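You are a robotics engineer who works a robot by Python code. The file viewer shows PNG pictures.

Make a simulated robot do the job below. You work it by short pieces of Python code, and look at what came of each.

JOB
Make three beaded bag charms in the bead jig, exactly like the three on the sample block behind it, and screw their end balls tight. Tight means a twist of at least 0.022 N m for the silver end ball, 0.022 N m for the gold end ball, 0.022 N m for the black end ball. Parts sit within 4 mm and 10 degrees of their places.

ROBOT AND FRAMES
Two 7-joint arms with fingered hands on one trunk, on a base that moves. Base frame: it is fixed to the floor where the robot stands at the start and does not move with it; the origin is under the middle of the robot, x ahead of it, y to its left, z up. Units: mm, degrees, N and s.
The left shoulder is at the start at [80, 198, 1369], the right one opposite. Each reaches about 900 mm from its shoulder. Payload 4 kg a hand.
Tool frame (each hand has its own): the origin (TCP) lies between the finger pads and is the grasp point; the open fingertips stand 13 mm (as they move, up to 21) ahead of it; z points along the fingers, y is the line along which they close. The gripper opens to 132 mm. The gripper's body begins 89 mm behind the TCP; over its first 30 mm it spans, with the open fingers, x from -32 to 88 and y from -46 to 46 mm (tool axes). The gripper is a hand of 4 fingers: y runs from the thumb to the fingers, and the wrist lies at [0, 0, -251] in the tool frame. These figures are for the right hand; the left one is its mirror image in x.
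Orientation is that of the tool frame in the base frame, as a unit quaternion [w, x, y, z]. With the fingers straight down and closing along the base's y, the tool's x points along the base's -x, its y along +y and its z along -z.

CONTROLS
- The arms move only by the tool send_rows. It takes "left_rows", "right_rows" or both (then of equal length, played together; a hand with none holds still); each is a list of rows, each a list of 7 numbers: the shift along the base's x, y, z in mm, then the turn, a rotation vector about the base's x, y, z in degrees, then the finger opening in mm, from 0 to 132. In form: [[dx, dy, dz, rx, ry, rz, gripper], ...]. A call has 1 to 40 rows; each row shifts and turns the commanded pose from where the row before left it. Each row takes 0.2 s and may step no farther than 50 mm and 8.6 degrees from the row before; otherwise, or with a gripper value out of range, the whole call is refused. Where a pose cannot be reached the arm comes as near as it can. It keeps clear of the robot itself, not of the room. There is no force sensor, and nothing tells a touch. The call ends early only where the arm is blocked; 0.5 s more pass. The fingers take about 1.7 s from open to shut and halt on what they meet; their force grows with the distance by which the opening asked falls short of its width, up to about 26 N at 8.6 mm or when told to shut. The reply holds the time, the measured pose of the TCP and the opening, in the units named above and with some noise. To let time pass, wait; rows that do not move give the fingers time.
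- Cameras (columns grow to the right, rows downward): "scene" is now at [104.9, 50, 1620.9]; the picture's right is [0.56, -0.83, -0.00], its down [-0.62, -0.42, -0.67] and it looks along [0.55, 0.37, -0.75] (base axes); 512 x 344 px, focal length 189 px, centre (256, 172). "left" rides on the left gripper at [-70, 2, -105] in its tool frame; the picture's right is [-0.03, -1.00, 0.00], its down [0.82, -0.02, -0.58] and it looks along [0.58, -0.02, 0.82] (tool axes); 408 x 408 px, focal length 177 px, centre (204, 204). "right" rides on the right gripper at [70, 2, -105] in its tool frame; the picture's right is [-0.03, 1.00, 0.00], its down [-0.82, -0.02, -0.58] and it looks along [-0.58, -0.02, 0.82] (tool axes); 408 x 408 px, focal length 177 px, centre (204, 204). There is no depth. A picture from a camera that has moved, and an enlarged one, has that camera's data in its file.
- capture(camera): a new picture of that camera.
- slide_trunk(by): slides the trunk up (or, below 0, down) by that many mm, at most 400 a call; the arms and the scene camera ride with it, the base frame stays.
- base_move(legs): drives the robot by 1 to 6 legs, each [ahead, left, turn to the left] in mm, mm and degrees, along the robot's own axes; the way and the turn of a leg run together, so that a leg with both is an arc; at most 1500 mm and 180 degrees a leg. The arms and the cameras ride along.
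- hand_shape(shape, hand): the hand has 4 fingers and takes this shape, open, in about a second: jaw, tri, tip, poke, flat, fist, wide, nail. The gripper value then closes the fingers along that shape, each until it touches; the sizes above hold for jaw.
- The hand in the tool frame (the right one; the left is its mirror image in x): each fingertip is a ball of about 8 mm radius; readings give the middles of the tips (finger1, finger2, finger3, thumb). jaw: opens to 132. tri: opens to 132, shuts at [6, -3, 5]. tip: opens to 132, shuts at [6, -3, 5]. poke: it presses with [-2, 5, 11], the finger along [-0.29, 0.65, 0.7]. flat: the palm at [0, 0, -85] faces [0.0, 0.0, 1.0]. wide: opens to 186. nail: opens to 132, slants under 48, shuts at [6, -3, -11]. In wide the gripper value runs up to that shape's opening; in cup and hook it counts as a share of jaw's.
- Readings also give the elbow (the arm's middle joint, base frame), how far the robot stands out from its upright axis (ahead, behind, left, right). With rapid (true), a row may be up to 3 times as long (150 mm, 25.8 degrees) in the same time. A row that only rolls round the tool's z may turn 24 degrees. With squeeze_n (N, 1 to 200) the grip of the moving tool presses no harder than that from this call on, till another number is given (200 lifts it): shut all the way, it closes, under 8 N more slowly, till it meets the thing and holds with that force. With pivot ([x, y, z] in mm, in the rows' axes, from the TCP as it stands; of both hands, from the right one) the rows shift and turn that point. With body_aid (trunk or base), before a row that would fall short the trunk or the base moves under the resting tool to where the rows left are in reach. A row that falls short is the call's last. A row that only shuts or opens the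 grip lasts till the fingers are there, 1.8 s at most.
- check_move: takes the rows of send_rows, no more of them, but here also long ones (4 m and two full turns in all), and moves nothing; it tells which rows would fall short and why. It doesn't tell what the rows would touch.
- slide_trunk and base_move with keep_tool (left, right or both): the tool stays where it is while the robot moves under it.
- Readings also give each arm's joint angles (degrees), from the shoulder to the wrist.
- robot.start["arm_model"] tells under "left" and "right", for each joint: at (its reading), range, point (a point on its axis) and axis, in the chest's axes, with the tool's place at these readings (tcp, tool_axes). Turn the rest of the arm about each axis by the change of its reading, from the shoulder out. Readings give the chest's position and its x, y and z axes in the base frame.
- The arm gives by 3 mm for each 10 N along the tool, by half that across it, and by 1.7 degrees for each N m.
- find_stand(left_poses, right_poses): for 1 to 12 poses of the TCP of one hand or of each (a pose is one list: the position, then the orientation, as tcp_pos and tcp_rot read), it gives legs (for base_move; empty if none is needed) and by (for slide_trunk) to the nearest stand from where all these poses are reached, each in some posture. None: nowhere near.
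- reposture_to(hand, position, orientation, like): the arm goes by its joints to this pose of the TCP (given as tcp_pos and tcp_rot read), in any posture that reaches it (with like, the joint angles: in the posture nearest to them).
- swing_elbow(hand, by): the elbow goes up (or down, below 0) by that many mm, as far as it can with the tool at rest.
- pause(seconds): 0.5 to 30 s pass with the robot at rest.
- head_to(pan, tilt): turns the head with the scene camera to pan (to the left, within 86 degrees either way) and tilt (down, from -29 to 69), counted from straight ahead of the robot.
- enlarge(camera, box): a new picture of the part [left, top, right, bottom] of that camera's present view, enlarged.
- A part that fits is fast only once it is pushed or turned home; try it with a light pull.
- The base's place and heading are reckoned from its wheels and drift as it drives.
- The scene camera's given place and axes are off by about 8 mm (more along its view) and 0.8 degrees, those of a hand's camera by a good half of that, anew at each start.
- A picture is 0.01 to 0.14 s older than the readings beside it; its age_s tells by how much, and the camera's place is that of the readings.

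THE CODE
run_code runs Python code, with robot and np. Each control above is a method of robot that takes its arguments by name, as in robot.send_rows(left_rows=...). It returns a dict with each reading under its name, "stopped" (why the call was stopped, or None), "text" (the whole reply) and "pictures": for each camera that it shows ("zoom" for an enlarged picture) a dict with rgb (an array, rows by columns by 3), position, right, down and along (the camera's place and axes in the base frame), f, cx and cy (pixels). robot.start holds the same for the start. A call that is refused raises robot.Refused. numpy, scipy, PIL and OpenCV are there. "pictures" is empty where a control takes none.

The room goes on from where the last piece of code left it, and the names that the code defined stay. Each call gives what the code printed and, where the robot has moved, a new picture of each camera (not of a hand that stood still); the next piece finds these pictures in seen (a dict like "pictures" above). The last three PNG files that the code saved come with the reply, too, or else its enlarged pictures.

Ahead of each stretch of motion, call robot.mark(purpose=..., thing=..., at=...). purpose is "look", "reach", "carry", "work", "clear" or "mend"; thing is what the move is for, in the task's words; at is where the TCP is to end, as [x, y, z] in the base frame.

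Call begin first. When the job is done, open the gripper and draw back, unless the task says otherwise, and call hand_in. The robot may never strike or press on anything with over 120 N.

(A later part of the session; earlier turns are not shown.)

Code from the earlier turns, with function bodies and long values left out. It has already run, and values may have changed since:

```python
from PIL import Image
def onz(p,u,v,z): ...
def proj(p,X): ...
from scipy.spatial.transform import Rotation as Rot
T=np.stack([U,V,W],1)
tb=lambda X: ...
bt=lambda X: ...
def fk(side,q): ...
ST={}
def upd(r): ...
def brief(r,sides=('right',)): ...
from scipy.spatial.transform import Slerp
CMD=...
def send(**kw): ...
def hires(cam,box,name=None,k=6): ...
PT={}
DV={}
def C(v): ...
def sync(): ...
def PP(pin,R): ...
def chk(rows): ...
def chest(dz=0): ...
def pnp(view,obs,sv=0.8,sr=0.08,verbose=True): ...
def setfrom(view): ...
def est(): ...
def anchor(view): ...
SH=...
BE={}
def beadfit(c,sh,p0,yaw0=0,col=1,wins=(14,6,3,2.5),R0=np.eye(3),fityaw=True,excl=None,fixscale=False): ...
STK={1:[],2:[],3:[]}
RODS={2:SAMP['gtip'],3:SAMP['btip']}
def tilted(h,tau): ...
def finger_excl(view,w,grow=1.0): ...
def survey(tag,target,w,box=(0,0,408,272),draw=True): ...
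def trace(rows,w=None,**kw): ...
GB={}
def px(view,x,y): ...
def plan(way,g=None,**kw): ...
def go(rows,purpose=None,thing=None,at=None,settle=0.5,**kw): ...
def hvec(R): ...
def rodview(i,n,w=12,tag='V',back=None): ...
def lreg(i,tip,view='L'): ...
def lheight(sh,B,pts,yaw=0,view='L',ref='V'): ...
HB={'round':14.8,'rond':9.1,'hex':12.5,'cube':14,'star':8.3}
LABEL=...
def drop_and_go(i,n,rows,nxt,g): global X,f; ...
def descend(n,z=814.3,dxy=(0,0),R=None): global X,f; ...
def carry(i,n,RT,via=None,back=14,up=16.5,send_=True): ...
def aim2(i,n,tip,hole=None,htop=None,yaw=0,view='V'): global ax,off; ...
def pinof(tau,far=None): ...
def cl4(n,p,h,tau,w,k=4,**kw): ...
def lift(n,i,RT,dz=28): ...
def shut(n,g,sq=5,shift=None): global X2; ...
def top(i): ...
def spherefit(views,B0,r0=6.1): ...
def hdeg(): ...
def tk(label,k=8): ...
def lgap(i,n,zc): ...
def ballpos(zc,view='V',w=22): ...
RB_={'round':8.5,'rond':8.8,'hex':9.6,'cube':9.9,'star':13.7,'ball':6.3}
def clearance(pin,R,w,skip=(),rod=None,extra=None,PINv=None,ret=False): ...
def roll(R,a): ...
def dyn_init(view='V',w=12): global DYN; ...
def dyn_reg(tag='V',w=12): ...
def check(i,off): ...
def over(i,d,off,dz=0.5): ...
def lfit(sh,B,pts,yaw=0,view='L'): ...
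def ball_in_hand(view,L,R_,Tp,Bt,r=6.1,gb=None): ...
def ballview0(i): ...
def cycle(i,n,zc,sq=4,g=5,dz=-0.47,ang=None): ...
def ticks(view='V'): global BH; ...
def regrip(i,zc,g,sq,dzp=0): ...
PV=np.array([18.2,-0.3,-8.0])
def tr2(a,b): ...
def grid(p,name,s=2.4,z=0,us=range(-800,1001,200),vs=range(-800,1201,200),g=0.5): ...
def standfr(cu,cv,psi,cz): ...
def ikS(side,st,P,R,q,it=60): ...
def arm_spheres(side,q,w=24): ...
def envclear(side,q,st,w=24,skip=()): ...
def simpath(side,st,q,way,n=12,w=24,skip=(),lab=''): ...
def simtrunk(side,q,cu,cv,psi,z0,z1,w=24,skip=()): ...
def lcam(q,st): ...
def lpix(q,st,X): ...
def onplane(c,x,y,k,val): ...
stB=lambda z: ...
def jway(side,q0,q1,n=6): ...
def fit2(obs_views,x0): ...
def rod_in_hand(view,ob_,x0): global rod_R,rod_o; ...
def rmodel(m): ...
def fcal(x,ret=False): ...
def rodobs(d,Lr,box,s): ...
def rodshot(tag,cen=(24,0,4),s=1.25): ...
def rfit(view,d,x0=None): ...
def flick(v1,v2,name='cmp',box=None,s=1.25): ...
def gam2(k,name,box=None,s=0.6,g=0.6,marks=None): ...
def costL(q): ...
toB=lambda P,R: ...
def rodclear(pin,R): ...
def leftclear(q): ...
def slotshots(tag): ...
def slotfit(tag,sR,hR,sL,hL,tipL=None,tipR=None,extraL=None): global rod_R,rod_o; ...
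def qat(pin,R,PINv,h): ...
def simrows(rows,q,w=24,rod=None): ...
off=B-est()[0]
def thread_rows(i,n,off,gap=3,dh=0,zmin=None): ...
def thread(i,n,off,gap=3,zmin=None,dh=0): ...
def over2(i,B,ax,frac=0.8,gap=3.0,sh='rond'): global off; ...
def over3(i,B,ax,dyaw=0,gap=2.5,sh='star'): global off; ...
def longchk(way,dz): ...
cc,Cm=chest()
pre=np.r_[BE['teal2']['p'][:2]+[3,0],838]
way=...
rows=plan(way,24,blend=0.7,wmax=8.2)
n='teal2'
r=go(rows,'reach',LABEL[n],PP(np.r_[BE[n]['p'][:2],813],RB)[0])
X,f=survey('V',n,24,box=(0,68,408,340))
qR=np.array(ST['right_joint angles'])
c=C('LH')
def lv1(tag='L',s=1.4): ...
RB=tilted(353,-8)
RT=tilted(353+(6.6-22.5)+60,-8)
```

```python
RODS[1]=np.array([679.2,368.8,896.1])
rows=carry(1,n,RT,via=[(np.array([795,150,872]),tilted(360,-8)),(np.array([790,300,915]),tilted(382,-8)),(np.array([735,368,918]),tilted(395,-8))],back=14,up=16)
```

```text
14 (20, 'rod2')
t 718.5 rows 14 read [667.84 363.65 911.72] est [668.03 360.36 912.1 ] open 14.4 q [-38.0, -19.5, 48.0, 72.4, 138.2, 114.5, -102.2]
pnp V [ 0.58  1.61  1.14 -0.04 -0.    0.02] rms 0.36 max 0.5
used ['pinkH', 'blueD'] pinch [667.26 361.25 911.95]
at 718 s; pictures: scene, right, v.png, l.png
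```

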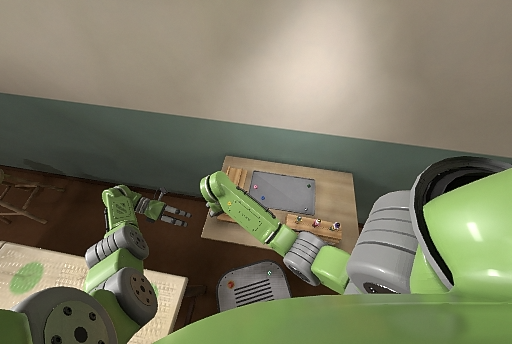

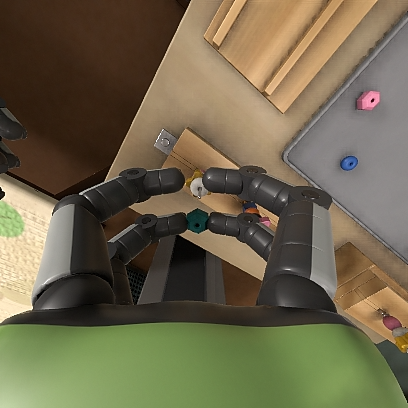

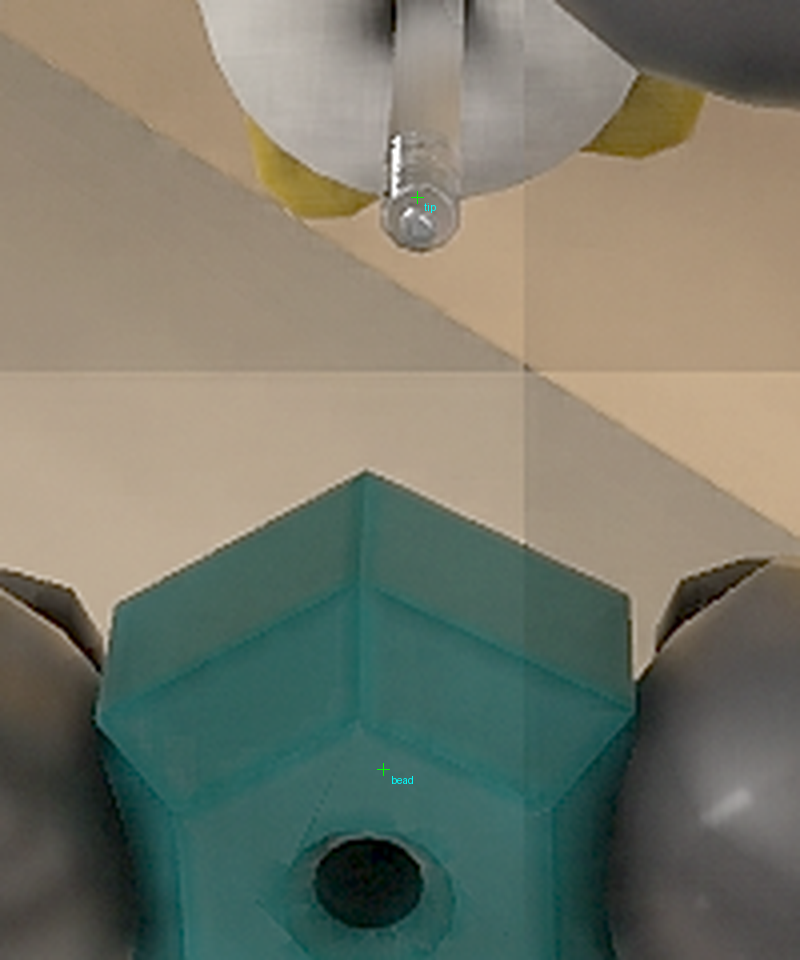

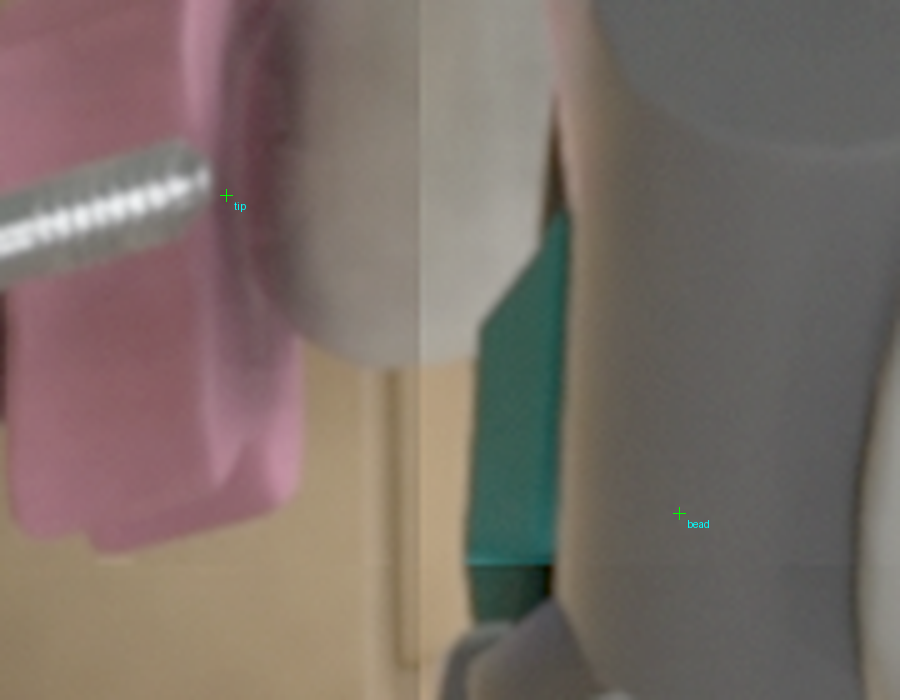

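```python
d=aim2(1,n,(417,221),(369,883),4.9,yaw=6.6)
lreg(1,(211,178));B=lheight('hex',est()[0]+off,[(480,330),(473,450),(467,560),(520,270)],yaw=6.6)
print('B',B,'above tip',B[2]-HB['hex']/2-RODS[1][2],'shift',RODS[1]-B)
```

```text
tip [678.49 368.3  896.1 ] moved [-0.71 -0.5   0.  ]
bead [666.81 361.31 909.6 ] off [-0.45  0.06 -2.34] yaw 7.4 scale 0.999 inl 0.65 lean [-3.82 -2.8 ] shift [11.27  6.69 -7.25]
left shift [ 0.76  0.9   0.49 -0.03  0.01  0.02]
along ray [-0.77] res [ 1.25 -0.25 -0.63  1.86]
B [667.15 361.53 910.25] above tip 7.900190665606601 shift [ 11.34   6.77 -14.15]
at 718 s; pictures: fits.png
```

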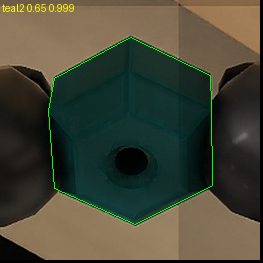

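```python
over3(1,B,np.array([-0.012,-0.009,1]),dyaw=-0.8,gap=2.8,sh='hex')
```

```text
landmarks ['pinkH', 'blueD', 'white1']
(19, 'rod2')
t 719.8 rows 3 read [678.8  370.62 908.24] est [678.61 368.03 906.85] open 14.4 q [-36.7, -16.1, 46.8, 69.4, 139.2, 114.2, -102.8]
dyn ['d_pinkH', 'd_blueD', 'd_white1'] [-0.93  0.36 -1.04  0.    0.02 -0.34] rms 0.36
bead - tip [-0.33  0.73 10.14]
at 720 s; pictures: scene, right, v.png, l.png
```

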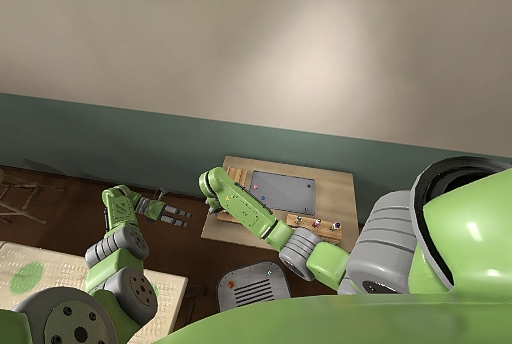

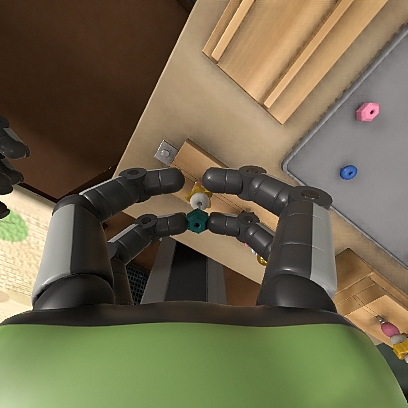

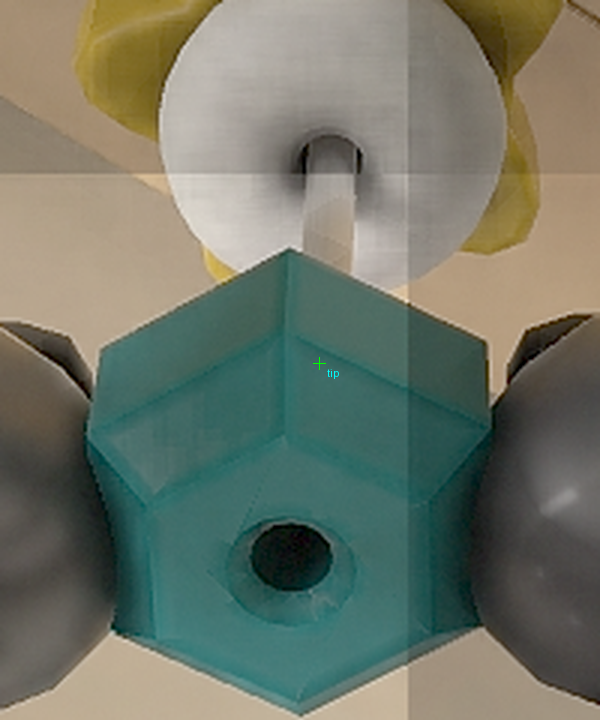

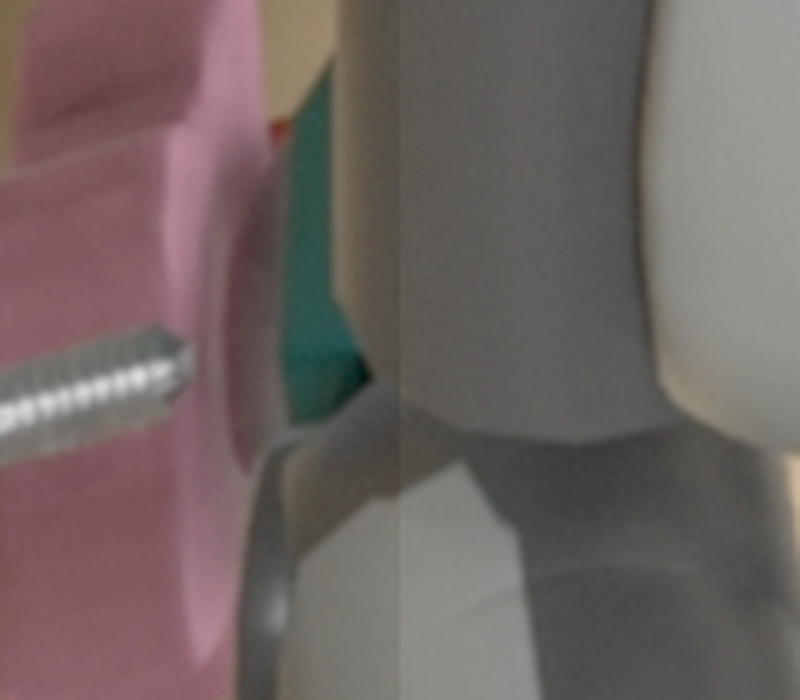

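```python
thread(1,n,off,gap=1.5);print(ST['right_fingertips'])
f=beadfit(C('V7'),'hex',est()[0]+off,6.6,BE[n]['col'],wins=(9,5,3,2),excl=finger_excl('V7',14,1.03));print(f['yaw'],f['inl'],f['scale'])
for tau,far in((-3,True),(-6,True)):
    print(tau,[(h,cl4('silver',np.r_[BE['silver']['p'][:2],812.3],h,tau,20,k=2,skip=('silver',))) for h in(0,10,20,30)])
print({k:(np.round(BE[k]['p'],1),np.round(BE[k]['off'],1)) for k in('gold','black')})
```

```text
t 721.4 rows 4 read [678.52 369.43 887.84] est [678.61 368.03 886.75] open 14.4 q [-36.6, -14.9, 43.7, 68.3, 141.4, 109.8, -100.3]
[[18.6, 11.4, -13.5], [-18.0, 14.0, -10.4], [-17.6, -14.8, -12.3], [18.3, -14.9, -12.5]]
7.179491285392192 0.5333333333333333 0.9959439198753394
-3 [(0, [(4.5, 'rim'), (20.9, 'samples')]), (10, [(4.7, 'rim'), (20.1, 'samples')]), (20, [(5.4, 'rim'), (14.7, 'block')]), (30, [(3.3, 'rim'), (6.5, 'block')])]
-6 [(0, [(4.5, 'rim'), (14.3, 'samples')]), (10, [(4.6, 'rim'), (13.2, 'samples')]), (20, [(5.3, 'rim'), (12.7, 'block')]), (30, [(3.2, 'rim'), (4.7, 'block')])]
{'gold': (array([923.6,  10.2, 810.1]), array([ 0.2, -0.4, -3.4])), 'black': (array([906.9, 259.9, 810.1]), array([-0.7, -0.2, -3.7]))}
at 721 s; pictures: scene, right, v.png, l.png
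```

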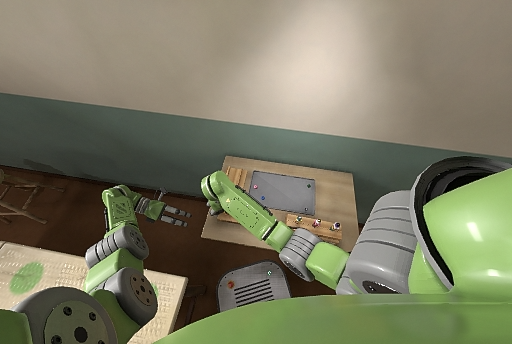

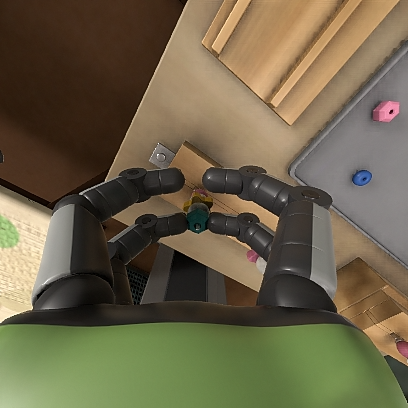

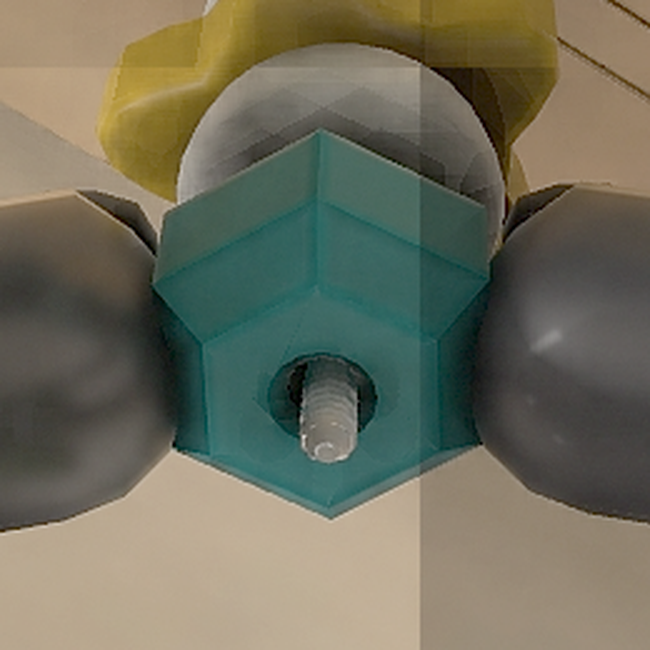

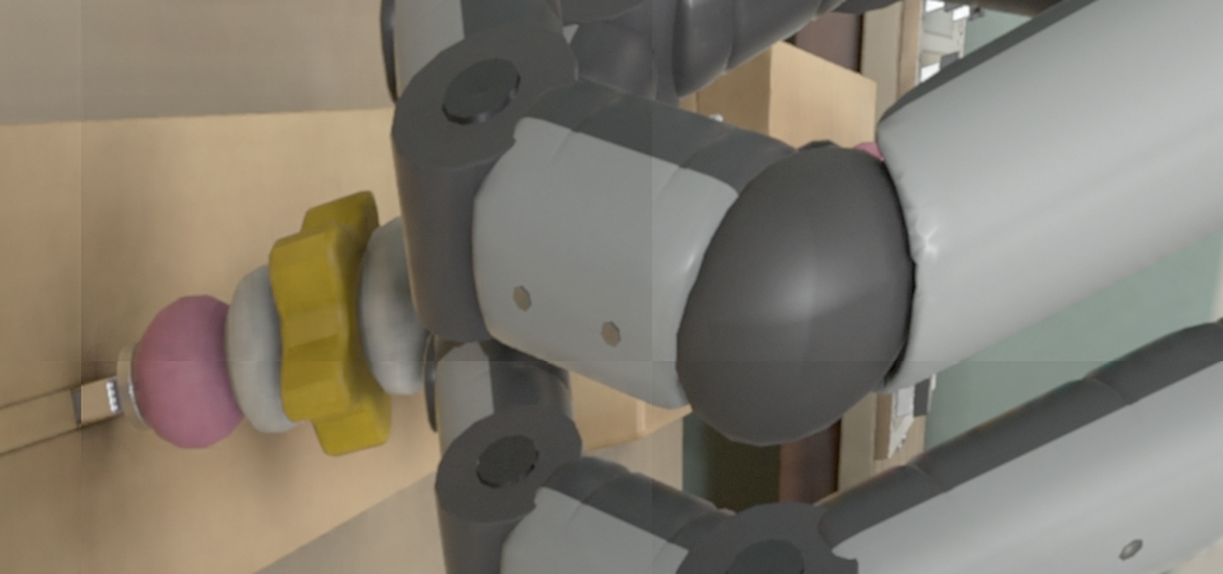

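```python
RODS[2]=np.array([679.3,298.0,902.1])
for tau in(4,6,9,12,-4,-6,-9,-12):
    far=tau<0;pv=pinof(tau)
    sw=[min((clearance(np.array([679.3,368.8,900.]),tilted(h,tau),w,rod=1,PINv=pv,ret=True)['rod2'],h) for h in range(0,360,4)) for w in(8,22)]
    pk=max((clearance(np.r_[BE['silver']['p'][:2],812.3],tilted(h,tau),20,skip=('silver',),PINv=pv),h) for h in list(range(340,360,5))+list(range(0,35,5)))
    print(tau,'sweep',[(round(a,1),b) for a,b in sw],'pick',pk)
print(RB_)
```

```text
4 sweep [(np.float64(4.1), 48), (np.float64(-0.6), 44)] pick ((np.float64(1.5254016968094675), 'block'), 0)
6 sweep [(np.float64(4.7), 48), (np.float64(0.1), 44)] pick ((np.float64(2.017411157664128), 'block'), 0)
9 sweep [(np.float64(5.9), 48), (np.float64(1.4), 40)] pick ((np.float64(2.834385148995352), 'block'), 0)
12 sweep [(np.float64(7.2), 48), (np.float64(2.7), 40)] pick ((np.float64(3.2570726685608413), 'block'), 0)
-4 sweep [(np.float64(4.1), 228), (np.float64(-0.6), 224)] pick ((np.float64(5.353332444541485), 'rim'), 20)
-6 sweep [(np.float64(4.7), 312), (np.float64(0.1), 224)] pick ((np.float64(5.280396713243593), 'rim'), 20)
-9 sweep [(np.float64(5.9), 228), (np.float64(1.4), 220)] pick ((np.float64(5.155898658356885), 'rim'), 20)
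-12 sweep [(np.float64(7.2), 228), (np.float64(2.7), 220)] pick ((np.float64(5.582563197528381), 'rim'), 340)
{'round': 8.5, 'rond': 8.8, 'hex': 9.6, 'cube': 9.9, 'star': 13.7, 'ball': 6.3}
at 721 s; pictures: none, as the robot has not moved
```

```python
PIN=pinof(9);pe,Re=est();RB=tilted(360,9);OFS=np.zeros(3);pre=np.r_[BE['silver']['p'][:2]+[5,0],838]
way=[(pe+[0,0,38],Re),(np.array([800,350,930]),tilted(388,-2)),(np.array([815,150,900]),tilted(370,6)),(np.array([792,35,865]),tilted(361,9)),(pre,RB)]
rows=plan(way,20,blend=0.6);print(len(rows),min(trace(rows,rod=1)))
for x in rows[:3]: x[6]=25
if chk(rows):
    drop_and_go(1,'teal2',rows,'silver',25);n='silver'
    qR=np.array(ST['right_joint angles']);print(np.round(fk('right',qR)[2][[2,3]]))
```

```text
16 (8, 'block')
released 722.5 24.1
t 726.5 rows 16 read [777.15  21.29 837.85] est [775.67  20.02 838.  ] open 18.7 q [26.8, -30.8, 49.5, 69.0, 139.5, 119.1, -132.0]
pnp V [ 1.76 -0.99 -0.15  0.01  0.02  0.  ] rms 0.13 max 0.1
used ['silver'] | pinch [775.43  19.85 836.38] | bead [770.66  20.04 810.1 ] map diff [-0.01  0.02  0.  ] yaw 360.0 scale 1.025 inl 0.98
[[   0. -160. -144.]
 [  79. -200. -292.]]
at 727 s; pictures: scene, right, fits.png, l.png
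```

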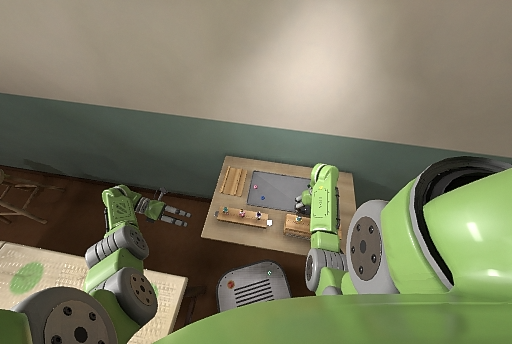

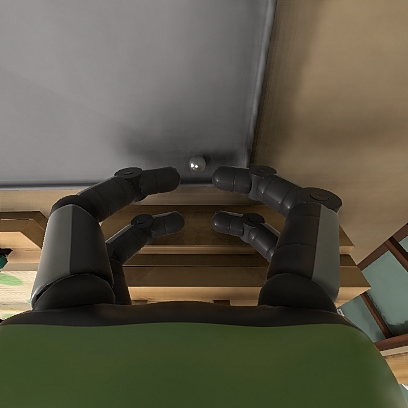

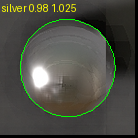

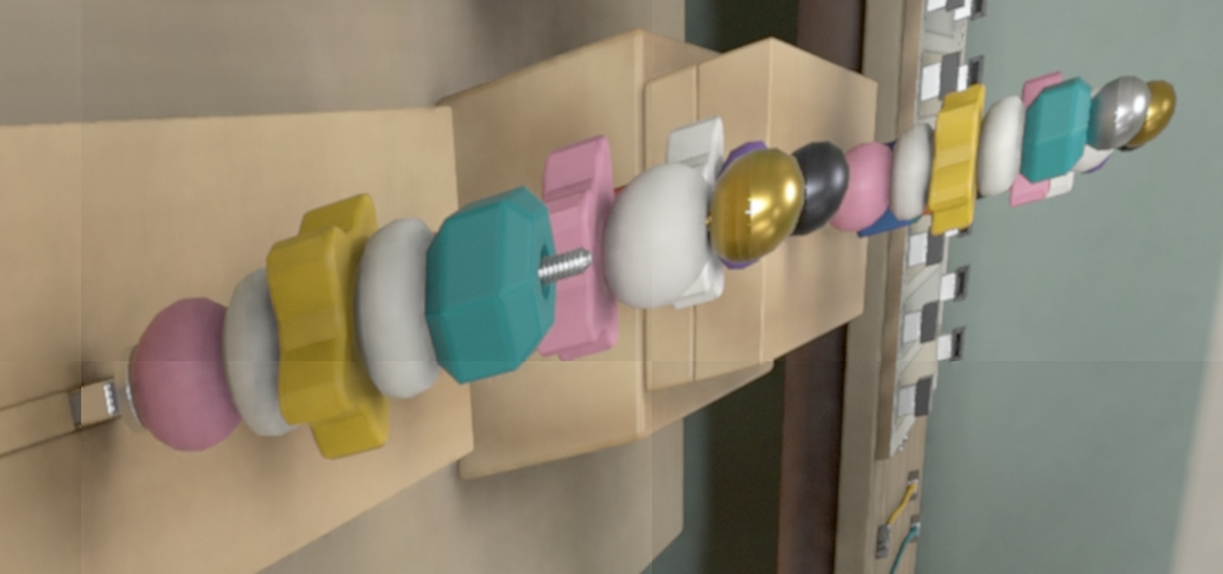

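```python
import inspect
print(n,X,est()[0],CMD['right'][2],PIN,PV,BE['silver'],hdeg())
print(RODS, top(1), STK)
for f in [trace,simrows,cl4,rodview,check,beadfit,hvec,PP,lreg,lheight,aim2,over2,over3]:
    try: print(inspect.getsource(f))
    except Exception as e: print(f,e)
```

```text
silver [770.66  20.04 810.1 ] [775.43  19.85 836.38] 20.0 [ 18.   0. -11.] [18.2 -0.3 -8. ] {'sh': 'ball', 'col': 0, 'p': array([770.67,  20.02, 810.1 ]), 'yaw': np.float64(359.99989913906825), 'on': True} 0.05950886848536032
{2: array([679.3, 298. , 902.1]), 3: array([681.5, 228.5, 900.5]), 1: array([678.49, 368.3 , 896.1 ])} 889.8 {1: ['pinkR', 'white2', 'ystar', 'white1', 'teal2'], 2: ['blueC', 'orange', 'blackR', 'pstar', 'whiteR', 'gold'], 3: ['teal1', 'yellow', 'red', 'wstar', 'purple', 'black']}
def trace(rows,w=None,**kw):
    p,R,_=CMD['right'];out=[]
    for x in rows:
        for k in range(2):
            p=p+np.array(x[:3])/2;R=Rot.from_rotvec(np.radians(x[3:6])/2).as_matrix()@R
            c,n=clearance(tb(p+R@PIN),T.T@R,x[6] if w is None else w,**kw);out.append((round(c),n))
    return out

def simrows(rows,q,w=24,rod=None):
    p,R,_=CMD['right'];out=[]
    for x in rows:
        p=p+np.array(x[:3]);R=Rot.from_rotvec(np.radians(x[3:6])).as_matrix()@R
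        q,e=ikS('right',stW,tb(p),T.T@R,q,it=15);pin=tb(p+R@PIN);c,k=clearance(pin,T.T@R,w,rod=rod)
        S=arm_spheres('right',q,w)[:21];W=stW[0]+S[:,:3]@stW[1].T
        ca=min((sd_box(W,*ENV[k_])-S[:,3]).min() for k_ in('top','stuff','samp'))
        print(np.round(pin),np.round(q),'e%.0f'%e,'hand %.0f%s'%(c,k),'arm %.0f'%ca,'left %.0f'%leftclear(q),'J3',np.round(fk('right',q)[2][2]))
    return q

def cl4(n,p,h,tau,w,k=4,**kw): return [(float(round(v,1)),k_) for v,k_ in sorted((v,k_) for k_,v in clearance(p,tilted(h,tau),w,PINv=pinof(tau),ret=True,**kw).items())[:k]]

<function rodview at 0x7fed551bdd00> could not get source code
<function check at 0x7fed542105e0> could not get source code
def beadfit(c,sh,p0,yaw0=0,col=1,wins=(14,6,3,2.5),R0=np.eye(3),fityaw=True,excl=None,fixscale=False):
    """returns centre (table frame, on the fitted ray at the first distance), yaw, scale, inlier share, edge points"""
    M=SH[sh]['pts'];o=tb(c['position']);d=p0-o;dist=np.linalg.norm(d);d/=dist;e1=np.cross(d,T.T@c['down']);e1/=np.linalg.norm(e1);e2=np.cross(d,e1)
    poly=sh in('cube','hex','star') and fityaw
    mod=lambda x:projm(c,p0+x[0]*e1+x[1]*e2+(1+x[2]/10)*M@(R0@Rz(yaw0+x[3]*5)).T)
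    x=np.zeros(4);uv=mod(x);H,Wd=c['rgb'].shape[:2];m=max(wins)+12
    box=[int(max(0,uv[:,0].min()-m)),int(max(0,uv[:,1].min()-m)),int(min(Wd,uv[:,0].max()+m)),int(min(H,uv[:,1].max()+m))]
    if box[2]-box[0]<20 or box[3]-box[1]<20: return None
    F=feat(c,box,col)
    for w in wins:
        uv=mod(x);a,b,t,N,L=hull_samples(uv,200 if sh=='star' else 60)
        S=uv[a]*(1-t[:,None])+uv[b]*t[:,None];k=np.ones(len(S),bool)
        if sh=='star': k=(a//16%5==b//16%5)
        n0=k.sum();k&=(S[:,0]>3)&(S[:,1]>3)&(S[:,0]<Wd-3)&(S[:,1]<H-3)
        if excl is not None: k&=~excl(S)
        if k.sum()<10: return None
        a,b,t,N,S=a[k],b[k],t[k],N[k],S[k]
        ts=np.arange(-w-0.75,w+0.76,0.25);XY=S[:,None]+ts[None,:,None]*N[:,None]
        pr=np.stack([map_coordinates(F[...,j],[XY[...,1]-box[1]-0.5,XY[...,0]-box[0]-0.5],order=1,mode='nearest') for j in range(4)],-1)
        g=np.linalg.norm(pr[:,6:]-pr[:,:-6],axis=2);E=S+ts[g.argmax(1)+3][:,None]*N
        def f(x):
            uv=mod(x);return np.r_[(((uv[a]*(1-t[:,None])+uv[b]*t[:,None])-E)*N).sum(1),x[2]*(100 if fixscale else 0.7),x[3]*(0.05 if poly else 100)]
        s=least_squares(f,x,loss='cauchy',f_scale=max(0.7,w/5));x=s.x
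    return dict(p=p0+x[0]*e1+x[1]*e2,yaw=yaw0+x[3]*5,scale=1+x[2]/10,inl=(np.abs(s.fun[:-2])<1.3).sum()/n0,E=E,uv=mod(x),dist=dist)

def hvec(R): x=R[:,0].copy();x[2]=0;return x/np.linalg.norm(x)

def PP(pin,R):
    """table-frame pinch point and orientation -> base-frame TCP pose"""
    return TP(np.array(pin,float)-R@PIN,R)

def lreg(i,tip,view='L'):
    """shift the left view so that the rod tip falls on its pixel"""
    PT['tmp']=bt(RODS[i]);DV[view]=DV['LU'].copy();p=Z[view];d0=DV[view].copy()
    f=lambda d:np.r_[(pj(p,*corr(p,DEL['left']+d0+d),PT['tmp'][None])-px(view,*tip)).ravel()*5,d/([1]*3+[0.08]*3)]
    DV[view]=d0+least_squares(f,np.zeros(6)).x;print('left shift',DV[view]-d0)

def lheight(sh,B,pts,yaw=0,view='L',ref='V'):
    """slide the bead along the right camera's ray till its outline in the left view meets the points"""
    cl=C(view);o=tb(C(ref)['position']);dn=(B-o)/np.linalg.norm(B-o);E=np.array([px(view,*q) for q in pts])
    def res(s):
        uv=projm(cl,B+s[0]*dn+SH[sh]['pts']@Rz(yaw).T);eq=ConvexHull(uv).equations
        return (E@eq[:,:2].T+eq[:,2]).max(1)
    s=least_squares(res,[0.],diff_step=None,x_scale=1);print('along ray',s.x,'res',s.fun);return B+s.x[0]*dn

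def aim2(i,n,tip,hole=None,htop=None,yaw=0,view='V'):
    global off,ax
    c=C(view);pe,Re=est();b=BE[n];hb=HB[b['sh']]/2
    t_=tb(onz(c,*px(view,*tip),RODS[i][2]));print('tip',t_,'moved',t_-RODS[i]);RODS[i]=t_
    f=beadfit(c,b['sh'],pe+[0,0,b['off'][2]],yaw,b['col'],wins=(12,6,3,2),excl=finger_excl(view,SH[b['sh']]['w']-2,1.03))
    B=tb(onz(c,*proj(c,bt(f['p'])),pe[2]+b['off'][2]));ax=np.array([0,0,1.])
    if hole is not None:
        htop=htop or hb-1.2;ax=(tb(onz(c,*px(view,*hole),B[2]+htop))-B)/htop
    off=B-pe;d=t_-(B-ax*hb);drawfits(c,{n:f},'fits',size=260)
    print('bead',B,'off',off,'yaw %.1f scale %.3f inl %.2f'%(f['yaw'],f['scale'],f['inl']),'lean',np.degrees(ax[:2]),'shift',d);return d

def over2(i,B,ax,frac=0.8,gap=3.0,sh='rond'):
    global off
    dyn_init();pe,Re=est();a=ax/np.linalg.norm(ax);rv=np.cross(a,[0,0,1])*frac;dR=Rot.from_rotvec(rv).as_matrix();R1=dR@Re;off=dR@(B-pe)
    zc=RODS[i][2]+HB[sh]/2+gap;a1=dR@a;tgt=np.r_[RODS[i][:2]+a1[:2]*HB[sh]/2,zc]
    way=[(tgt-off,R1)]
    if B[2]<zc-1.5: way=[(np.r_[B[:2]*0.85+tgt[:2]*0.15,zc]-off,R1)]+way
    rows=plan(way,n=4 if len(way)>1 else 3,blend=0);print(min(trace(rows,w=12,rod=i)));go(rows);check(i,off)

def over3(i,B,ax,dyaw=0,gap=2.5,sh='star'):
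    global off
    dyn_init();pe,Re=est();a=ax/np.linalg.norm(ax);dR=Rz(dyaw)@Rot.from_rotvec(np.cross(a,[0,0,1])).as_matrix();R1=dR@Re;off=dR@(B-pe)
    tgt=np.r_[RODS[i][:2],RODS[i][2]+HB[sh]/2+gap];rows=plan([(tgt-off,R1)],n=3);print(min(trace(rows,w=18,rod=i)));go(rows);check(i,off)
at 727 s; pictures: none, as the robot has not moved
```

```python
descend(n,z=812.3)
```

```text
t 728.1 rows 3 read [773.07  21.32 814.65] est [770.66  20.04 812.3 ] open 18.7 q [26.8, -29.2, 45.8, 67.7, 142.2, 114.1, -129.3]
pnp V [ 0.73 -0.22 -0.01  0.    0.01  0.  ] rms 0.05 max 0.1
used ['silver'] | pinch [771.85  19.6  814.77] | bead [770.67  20.03 810.1 ] map diff [-0.    0.01  0.  ] yaw 360.0 scale 1.038 inl 0.97
bead - pinch [-1.18  0.43 -4.67]
at 728 s; pictures: scene, right, v.png
```

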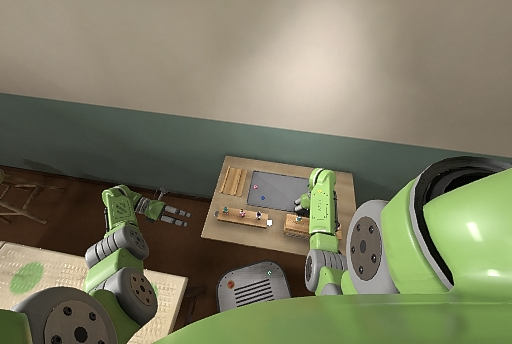

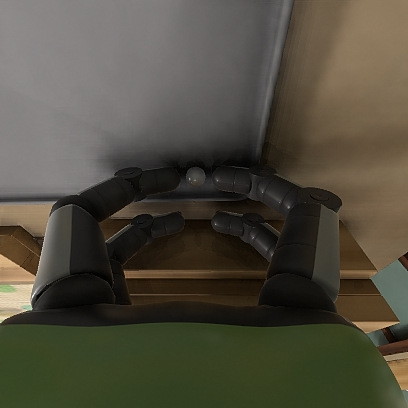

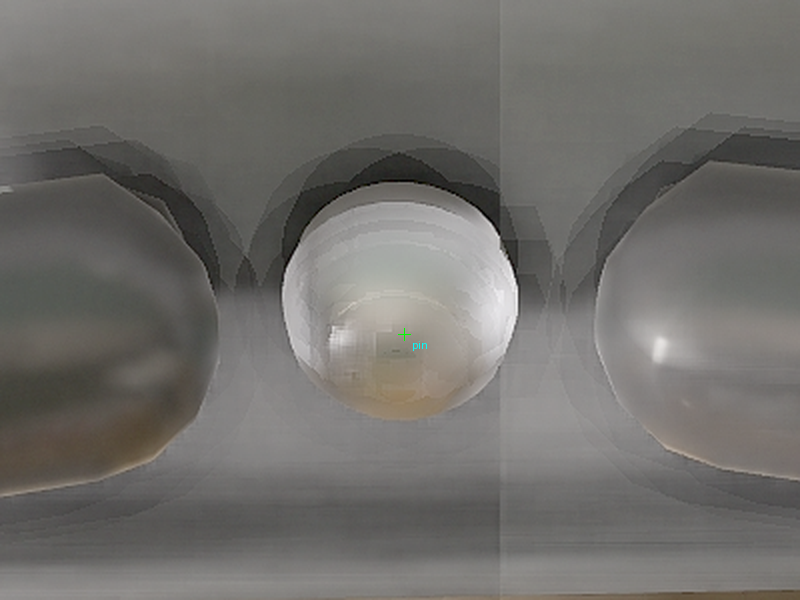

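```python
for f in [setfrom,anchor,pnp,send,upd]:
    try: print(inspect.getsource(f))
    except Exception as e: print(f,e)
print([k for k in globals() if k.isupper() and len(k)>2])
print({k:(b['p'],b['on']) for k,b in BE.items() if b['on']})
print(SH['ball']['w'],np.linalg.norm(SH['ball']['pts'],axis=1).max(),SH['ball']['pts'][:,2].min())
```

```text
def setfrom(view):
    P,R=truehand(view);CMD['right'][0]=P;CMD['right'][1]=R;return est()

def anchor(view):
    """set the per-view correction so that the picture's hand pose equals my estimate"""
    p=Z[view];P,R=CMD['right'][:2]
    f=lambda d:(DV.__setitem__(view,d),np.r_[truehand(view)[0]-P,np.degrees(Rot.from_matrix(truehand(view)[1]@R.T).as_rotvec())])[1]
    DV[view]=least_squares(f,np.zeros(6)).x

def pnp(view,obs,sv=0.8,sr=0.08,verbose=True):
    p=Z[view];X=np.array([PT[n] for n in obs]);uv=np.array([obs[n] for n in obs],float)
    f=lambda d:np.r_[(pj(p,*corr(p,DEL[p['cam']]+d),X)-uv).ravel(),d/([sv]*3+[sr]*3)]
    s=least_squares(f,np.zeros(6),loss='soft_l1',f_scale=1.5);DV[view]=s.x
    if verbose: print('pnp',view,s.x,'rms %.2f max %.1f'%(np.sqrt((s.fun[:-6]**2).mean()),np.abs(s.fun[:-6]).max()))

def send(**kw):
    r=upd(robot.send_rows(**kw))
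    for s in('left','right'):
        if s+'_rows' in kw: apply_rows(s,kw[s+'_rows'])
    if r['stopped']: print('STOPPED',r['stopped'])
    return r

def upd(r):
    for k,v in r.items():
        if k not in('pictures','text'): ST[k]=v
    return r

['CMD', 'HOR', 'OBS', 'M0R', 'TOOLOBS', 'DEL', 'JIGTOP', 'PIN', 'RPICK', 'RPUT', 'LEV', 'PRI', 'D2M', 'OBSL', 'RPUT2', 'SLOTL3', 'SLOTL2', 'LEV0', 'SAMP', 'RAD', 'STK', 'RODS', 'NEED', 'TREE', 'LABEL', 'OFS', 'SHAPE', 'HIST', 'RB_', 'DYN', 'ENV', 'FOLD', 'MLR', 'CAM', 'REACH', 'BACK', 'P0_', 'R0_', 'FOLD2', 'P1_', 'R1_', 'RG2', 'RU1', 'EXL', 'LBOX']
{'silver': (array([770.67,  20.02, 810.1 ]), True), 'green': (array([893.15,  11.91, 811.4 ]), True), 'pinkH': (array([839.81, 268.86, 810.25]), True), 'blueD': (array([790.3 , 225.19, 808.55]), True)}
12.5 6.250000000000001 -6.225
at 728 s; pictures: none, as the robot has not moved
```

```python
pe,Re=est();CMD['right'][0]=CMD['right'][0]+T@(np.array([770.66,20.04,812.3])-pe)
anchor('V');c=C('V');pe,Re=est()
f=beadfit(c,'ball',X,0,0,wins=(22,9,4,2.5),excl=finger_excl('V',20));B=tb(onz(c,*proj(c,bt(f['p'])),810.1))
f=beadfit(c,'ball',B,0,0,wins=(6,3,2),excl=finger_excl('V',20));B=tb(onz(c,*proj(c,bt(f['p'])),810.1))
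print(pe,B,B-pe,Re.T@(B-pe),f['scale'],f['inl'])
print(ST['right_fingertips'],[tb(np.array(v)) for v in (ST['right_fingertips'].values() if isinstance(ST['right_fingertips'],dict) else ST['right_fingertips'])])
```

```text
[770.66  20.04 812.3 ] [771.23  20.31 810.1 ] [ 0.57  0.27 -2.2 ] [ 0.91 -0.27  2.08] 1.0112215903432185 0.9666666666666667
[[17.9, 18.7, -9.6], [-18.1, 18.2, -9.9], [-17.4, -18.1, -10.3], [18.4, -18.6, -10.9]] [array([23.71, 10.39, -9.6 ]), array([-9.72, 23.76, -9.9 ]), array([-23.02, -10.02, -10.3 ]), array([  9.84, -24.24, -10.9 ])]
at 728 s; pictures: none, as the robot has not moved
```

```python
X=B.copy();shut(n,5,4,shift=(0.5,0.25,0))
```

```text
729.6 7.7 [[17.6, 10.6, -11.5], [-17.5, 7.6, -13.3], [-17.7, -8.8, -13.1], [18.2, -12.7, -10.4]]
730.1 6.3 [[17.6, 10.6, -11.5], [-17.5, 7.6, -13.3], [-17.7, -8.8, -13.1], [17.9, -11.8, -10.7]]
at 730 s; pictures: scene, right, g.png
```

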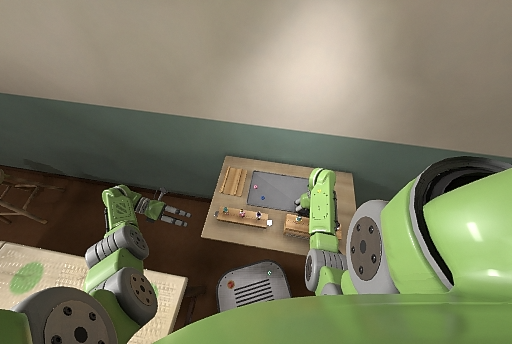

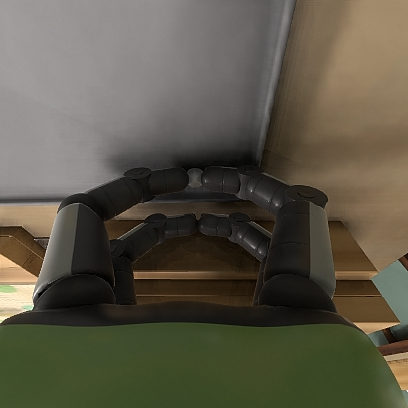

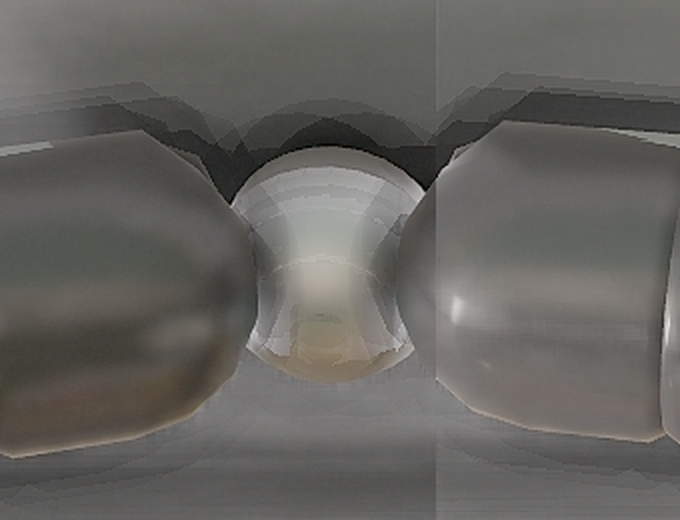

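```python
RT=tilted(438,9);lift(n,1,RT)
pe,Re=est()
sl=Slerp([0,1],Rot.from_matrix([Re,RT]))
via=[(np.array([800,150,885.]),sl(0.3).as_matrix()),(np.array([785,320,915.]),sl(0.75).as_matrix())]
rows=carry(1,n,RT,via=via,back=12,up=16,send_=False)
print(trace(rows,rod=1));print(chk(rows))
q=simrows(rows,np.array(ST['right_joint angles'],float),w=8,rod=1)
```

```text
t 731.8 rows 4 read [772.72  21.79 842.75] est [771.16  20.29 840.3 ] open 5.8 q [26.7, -32.1, 50.4, 70.1, 138.9, 120.2, -132.6]
[[17.6, 10.6, -11.5], [-17.5, 7.6, -13.3], [-17.7, -8.8, -13.1], [18.1, -12.7, -10.8]]
15 (4, 'block')
[(4, 'block'), (5, 'block'), (7, 'block'), (9, 'block'), (11, 'block'), (13, 'block'), (16, 'block'), (23, 'block'), (29, 'block'), (38, 'block'), (44, 'block'), (53, 'block'), (51, 'rod3'), (48, 'rod3'), (47, 'rod3'), (48, 'rod3'), (50, 'rod3'), (50, 'rod2'), (47, 'rod2'), (45, 'rod2'), (40, 'rod2'), (35, 'rod2'), (24, 'rod2'), (16, 'rod2'), (9, 'rod2'), (4, 'rod2'), (4, 'rod2'), (4, 'rod2'), (4, 'rod2'), (5, 'rod2')]
Traceback (most recent call last):
  File "code364", line 5, in <module>
    rows=carry(1,n,RT,via=via,back=12,up=16,send_=False)
  File "code126", line 6, in carry
    if min(tr)[0]<5: print(tr);raise RuntimeError('tight')
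                               ^^^^^^^^^^^^^^^^^^^^^^^^^^^
RuntimeError: tight
at 732 s; pictures: scene, right, g.png
```

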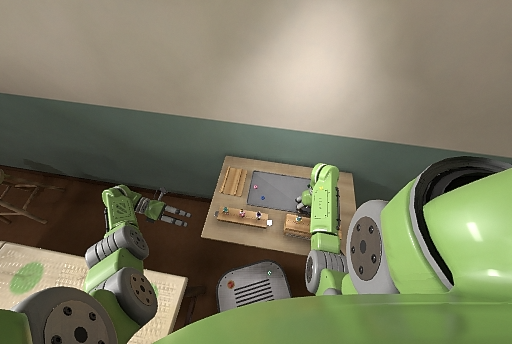

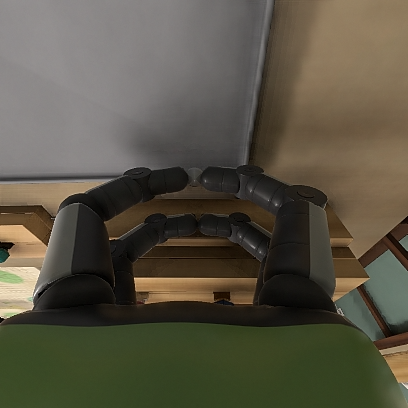

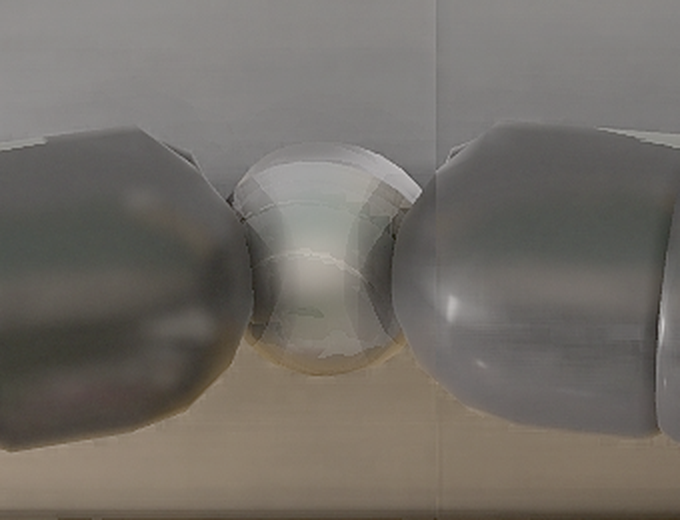

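```python
pe,Re=est()
via=[(np.array([805,130,880.]),sl(0.25).as_matrix()),(np.array([775,335,918.]),sl(0.75).as_matrix())]
end=RODS[1]-7*hvec(RT)+[0,0,16]
rows=plan(via+[(end,RT)],vmax=32)
print(trace(rows,rod=1));print(chk(rows))
q=simrows(rows,np.array(ST['right_joint angles'],float),w=8,rod=1)
```

```text
[(5, 'block'), (6, 'block'), (9, 'block'), (12, 'block'), (15, 'block'), (18, 'block'), (23, 'block'), (29, 'block'), (34, 'block'), (41, 'block'), (46, 'block'), (53, 'block'), (50, 'rod3'), (47, 'rod3'), (45, 'rod3'), (45, 'rod3'), (47, 'rod3'), (46, 'rod2'), (42, 'rod2'), (40, 'rod2'), (37, 'rod2'), (37, 'rod2'), (29, 'rod2'), (24, 'rod2'), (17, 'rod2'), (11, 'rod2'), (10, 'rod2'), (9, 'rod2'), (9, 'rod2'), (10, 'rod2')]
True
[775.  31. 844.] [  24.  -32.   50.   70.  139.  121. -133.] e0 hand 6block arm 31 left 195 J3 [  -3. -163. -143.]
[783.  57. 853.] [  20.  -31.   52.   69.  137.  123. -133.] e0 hand 11block arm 43 left 195 J3 [  -3. -171. -145.]
[792.  86. 864.] [  14.  -29.   53.   67.  136.  125. -134.] e0 hand 18block arm 57 left 195 J3 [  -2. -179. -147.]
[800. 115. 874.] [   9.  -27.   55.   64.  135.  126. -136.] e0 hand 29block arm 70 left 195 J3 [   2. -187. -150.]
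[803. 145. 883.] [   4.  -25.   57.   61.  134.  127. -137.] e0 hand 42block arm 82 left 195 J3 [   5. -193. -152.]
[799. 177. 889.] [  -1.  -24.   59.   58.  134.  128. -138.] e0 hand 53block arm 95 left 195 J3 [   8. -200. -153.]
[794. 208. 894.] [  -6.  -23.   61.   55.  134.  128. -139.] e0 hand 46rod3 arm 103 left 195 J3 [  13. -206. -155.]
[790. 240. 900.] [ -10.  -20.   62.   51.  134.  128. -140.] e0 hand 44rod3 arm 109 left 195 J3 [  20. -210. -157.]
[785. 271. 906.] [ -15.  -17.   63.   47.  134.  127. -142.] e0 hand 45rod2 arm 115 left 195 J3 [  29. -212. -160.]
[780. 303. 912.] [ -19.  -14.   64.   42.  134.  126. -143.] e0 hand 39rod2 arm 121 left 189 J3 [  40. -212. -163.]
[770. 330. 916.] [ -23.  -11.   65.   38.  134.  125. -145.] e0 hand 36rod2 arm 125 left 165 J3 [  48. -211. -165.]
[745. 343. 916.] [ -27.  -13.   67.   37.  135.  124. -146.] e0 hand 24rod2 arm 125 left 142 J3 [  43. -216. -164.]
[713. 352. 914.] [ -31.  -17.   70.   37.  135.  123. -148.] e0 hand 11rod2 arm 123 left 123 J3 [  35. -225. -161.]
[688. 359. 913.] [ -35.  -20.   73.   37.  135.  122. -148.] e0 hand 9rod2 arm 122 left 107 J3 [  31. -231. -158.]
[677. 361. 912.] [ -36.  -21.   74.   36.  136.  122. -148.] e0 hand 9rod2 arm 121 left 97 J3 [  29. -234. -157.]
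at 732 s; pictures: scene
```

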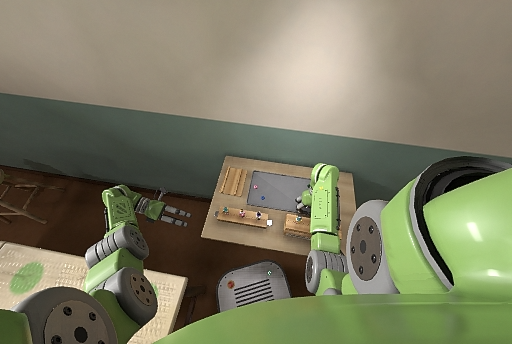

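```python
go(rows);ballview0(1)
```

```text
t 735.6 rows 15 read [677.16 362.   912.26] est [677.04 361.45 912.1 ] open 5.6 q [-36.3, -16.1, 59.2, 52.8, 129.4, 131.8, -154.8]
pnp W [-0.18  1.25  0.37 -0.03 -0.01  0.02] rms 0.15 max 0.2
used ['pinkH'] pinch [676.33 362.58 914.2 ]
at 736 s; pictures: scene, right, v.png, l.png
```

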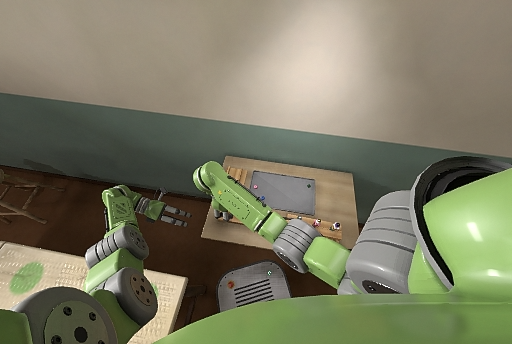

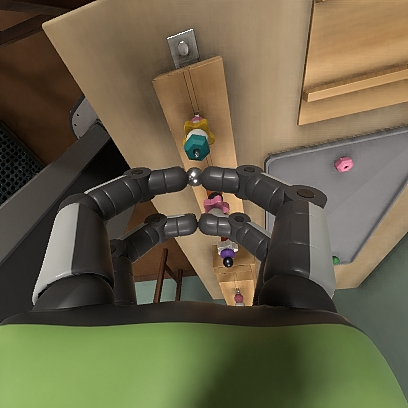

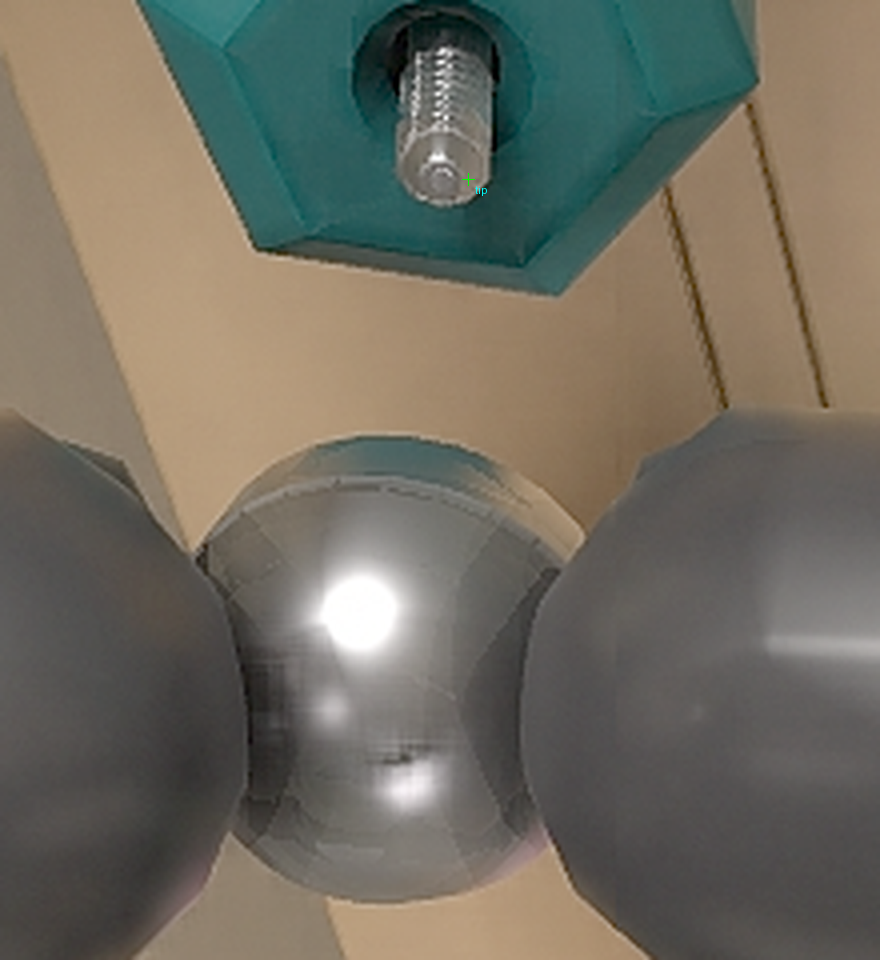

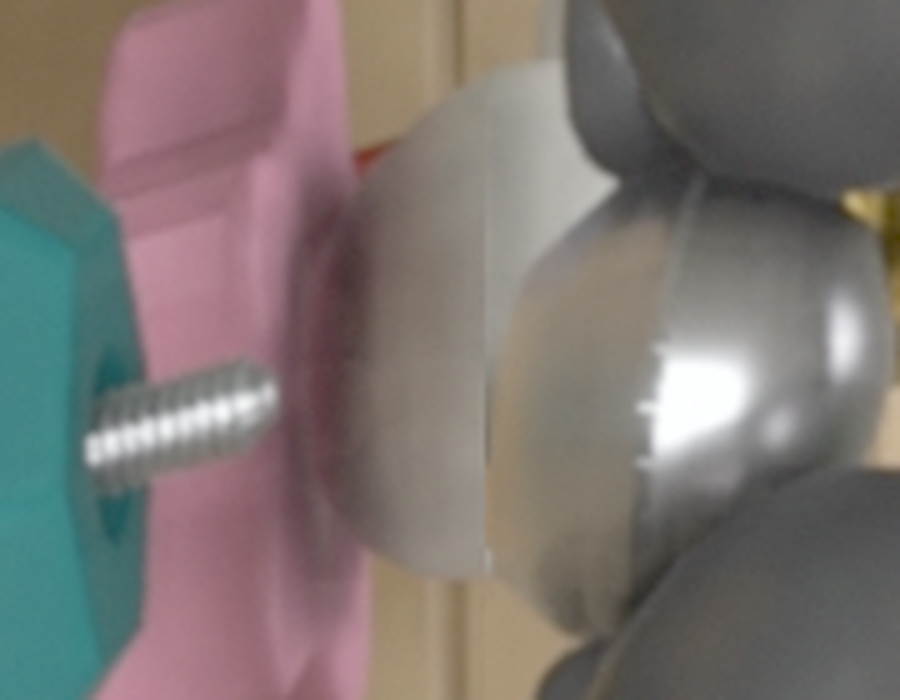

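```python
print(GB['V'],GB['L'],est()[0])
c=C('V');t_=tb(onz(c,*px('V',443,172),RODS[1][2]));print('tip',t_,t_-RODS[1]);RODS[1]=t_
lreg(1,(272,393))
pe,Re=est()
ptsV=[(390,433),(390,903),(300,454),(500,462),(570,520),(228,512),(270,868),(510,874)]
ptsL=[(497,420),(892,360),(530,275),(880,260),(875,445)]
B=spherefit([('V',ptsV),('L',ptsL)],pe+[0,0,-2.2],r0=6.25);print(B-pe,Re.T@(B-pe),'tip-B',RODS[1]-B)
```

```text
(254, 78, 4) (311, 253, 5) [676.33 362.58 914.2 ]
tip [677.85 368.7  896.1 ] [-0.64  0.4   0.  ]
left shift [ 0.95  1.33  0.79 -0.04  0.01  0.02]
sphere [674.59 360.17 907.57   6.4 ] res [ 0.13  0.07  0.1   0.04 -0.   -0.03  0.15  0.08 -0.41 -0.11  0.22 -0.17 -0.02  0.07]
[-1.74 -2.41 -6.63] [-1.63 -1.15  6.98] tip-B [  3.26   8.52 -11.47]
at 736 s; pictures: none, as the robot has not moved
```

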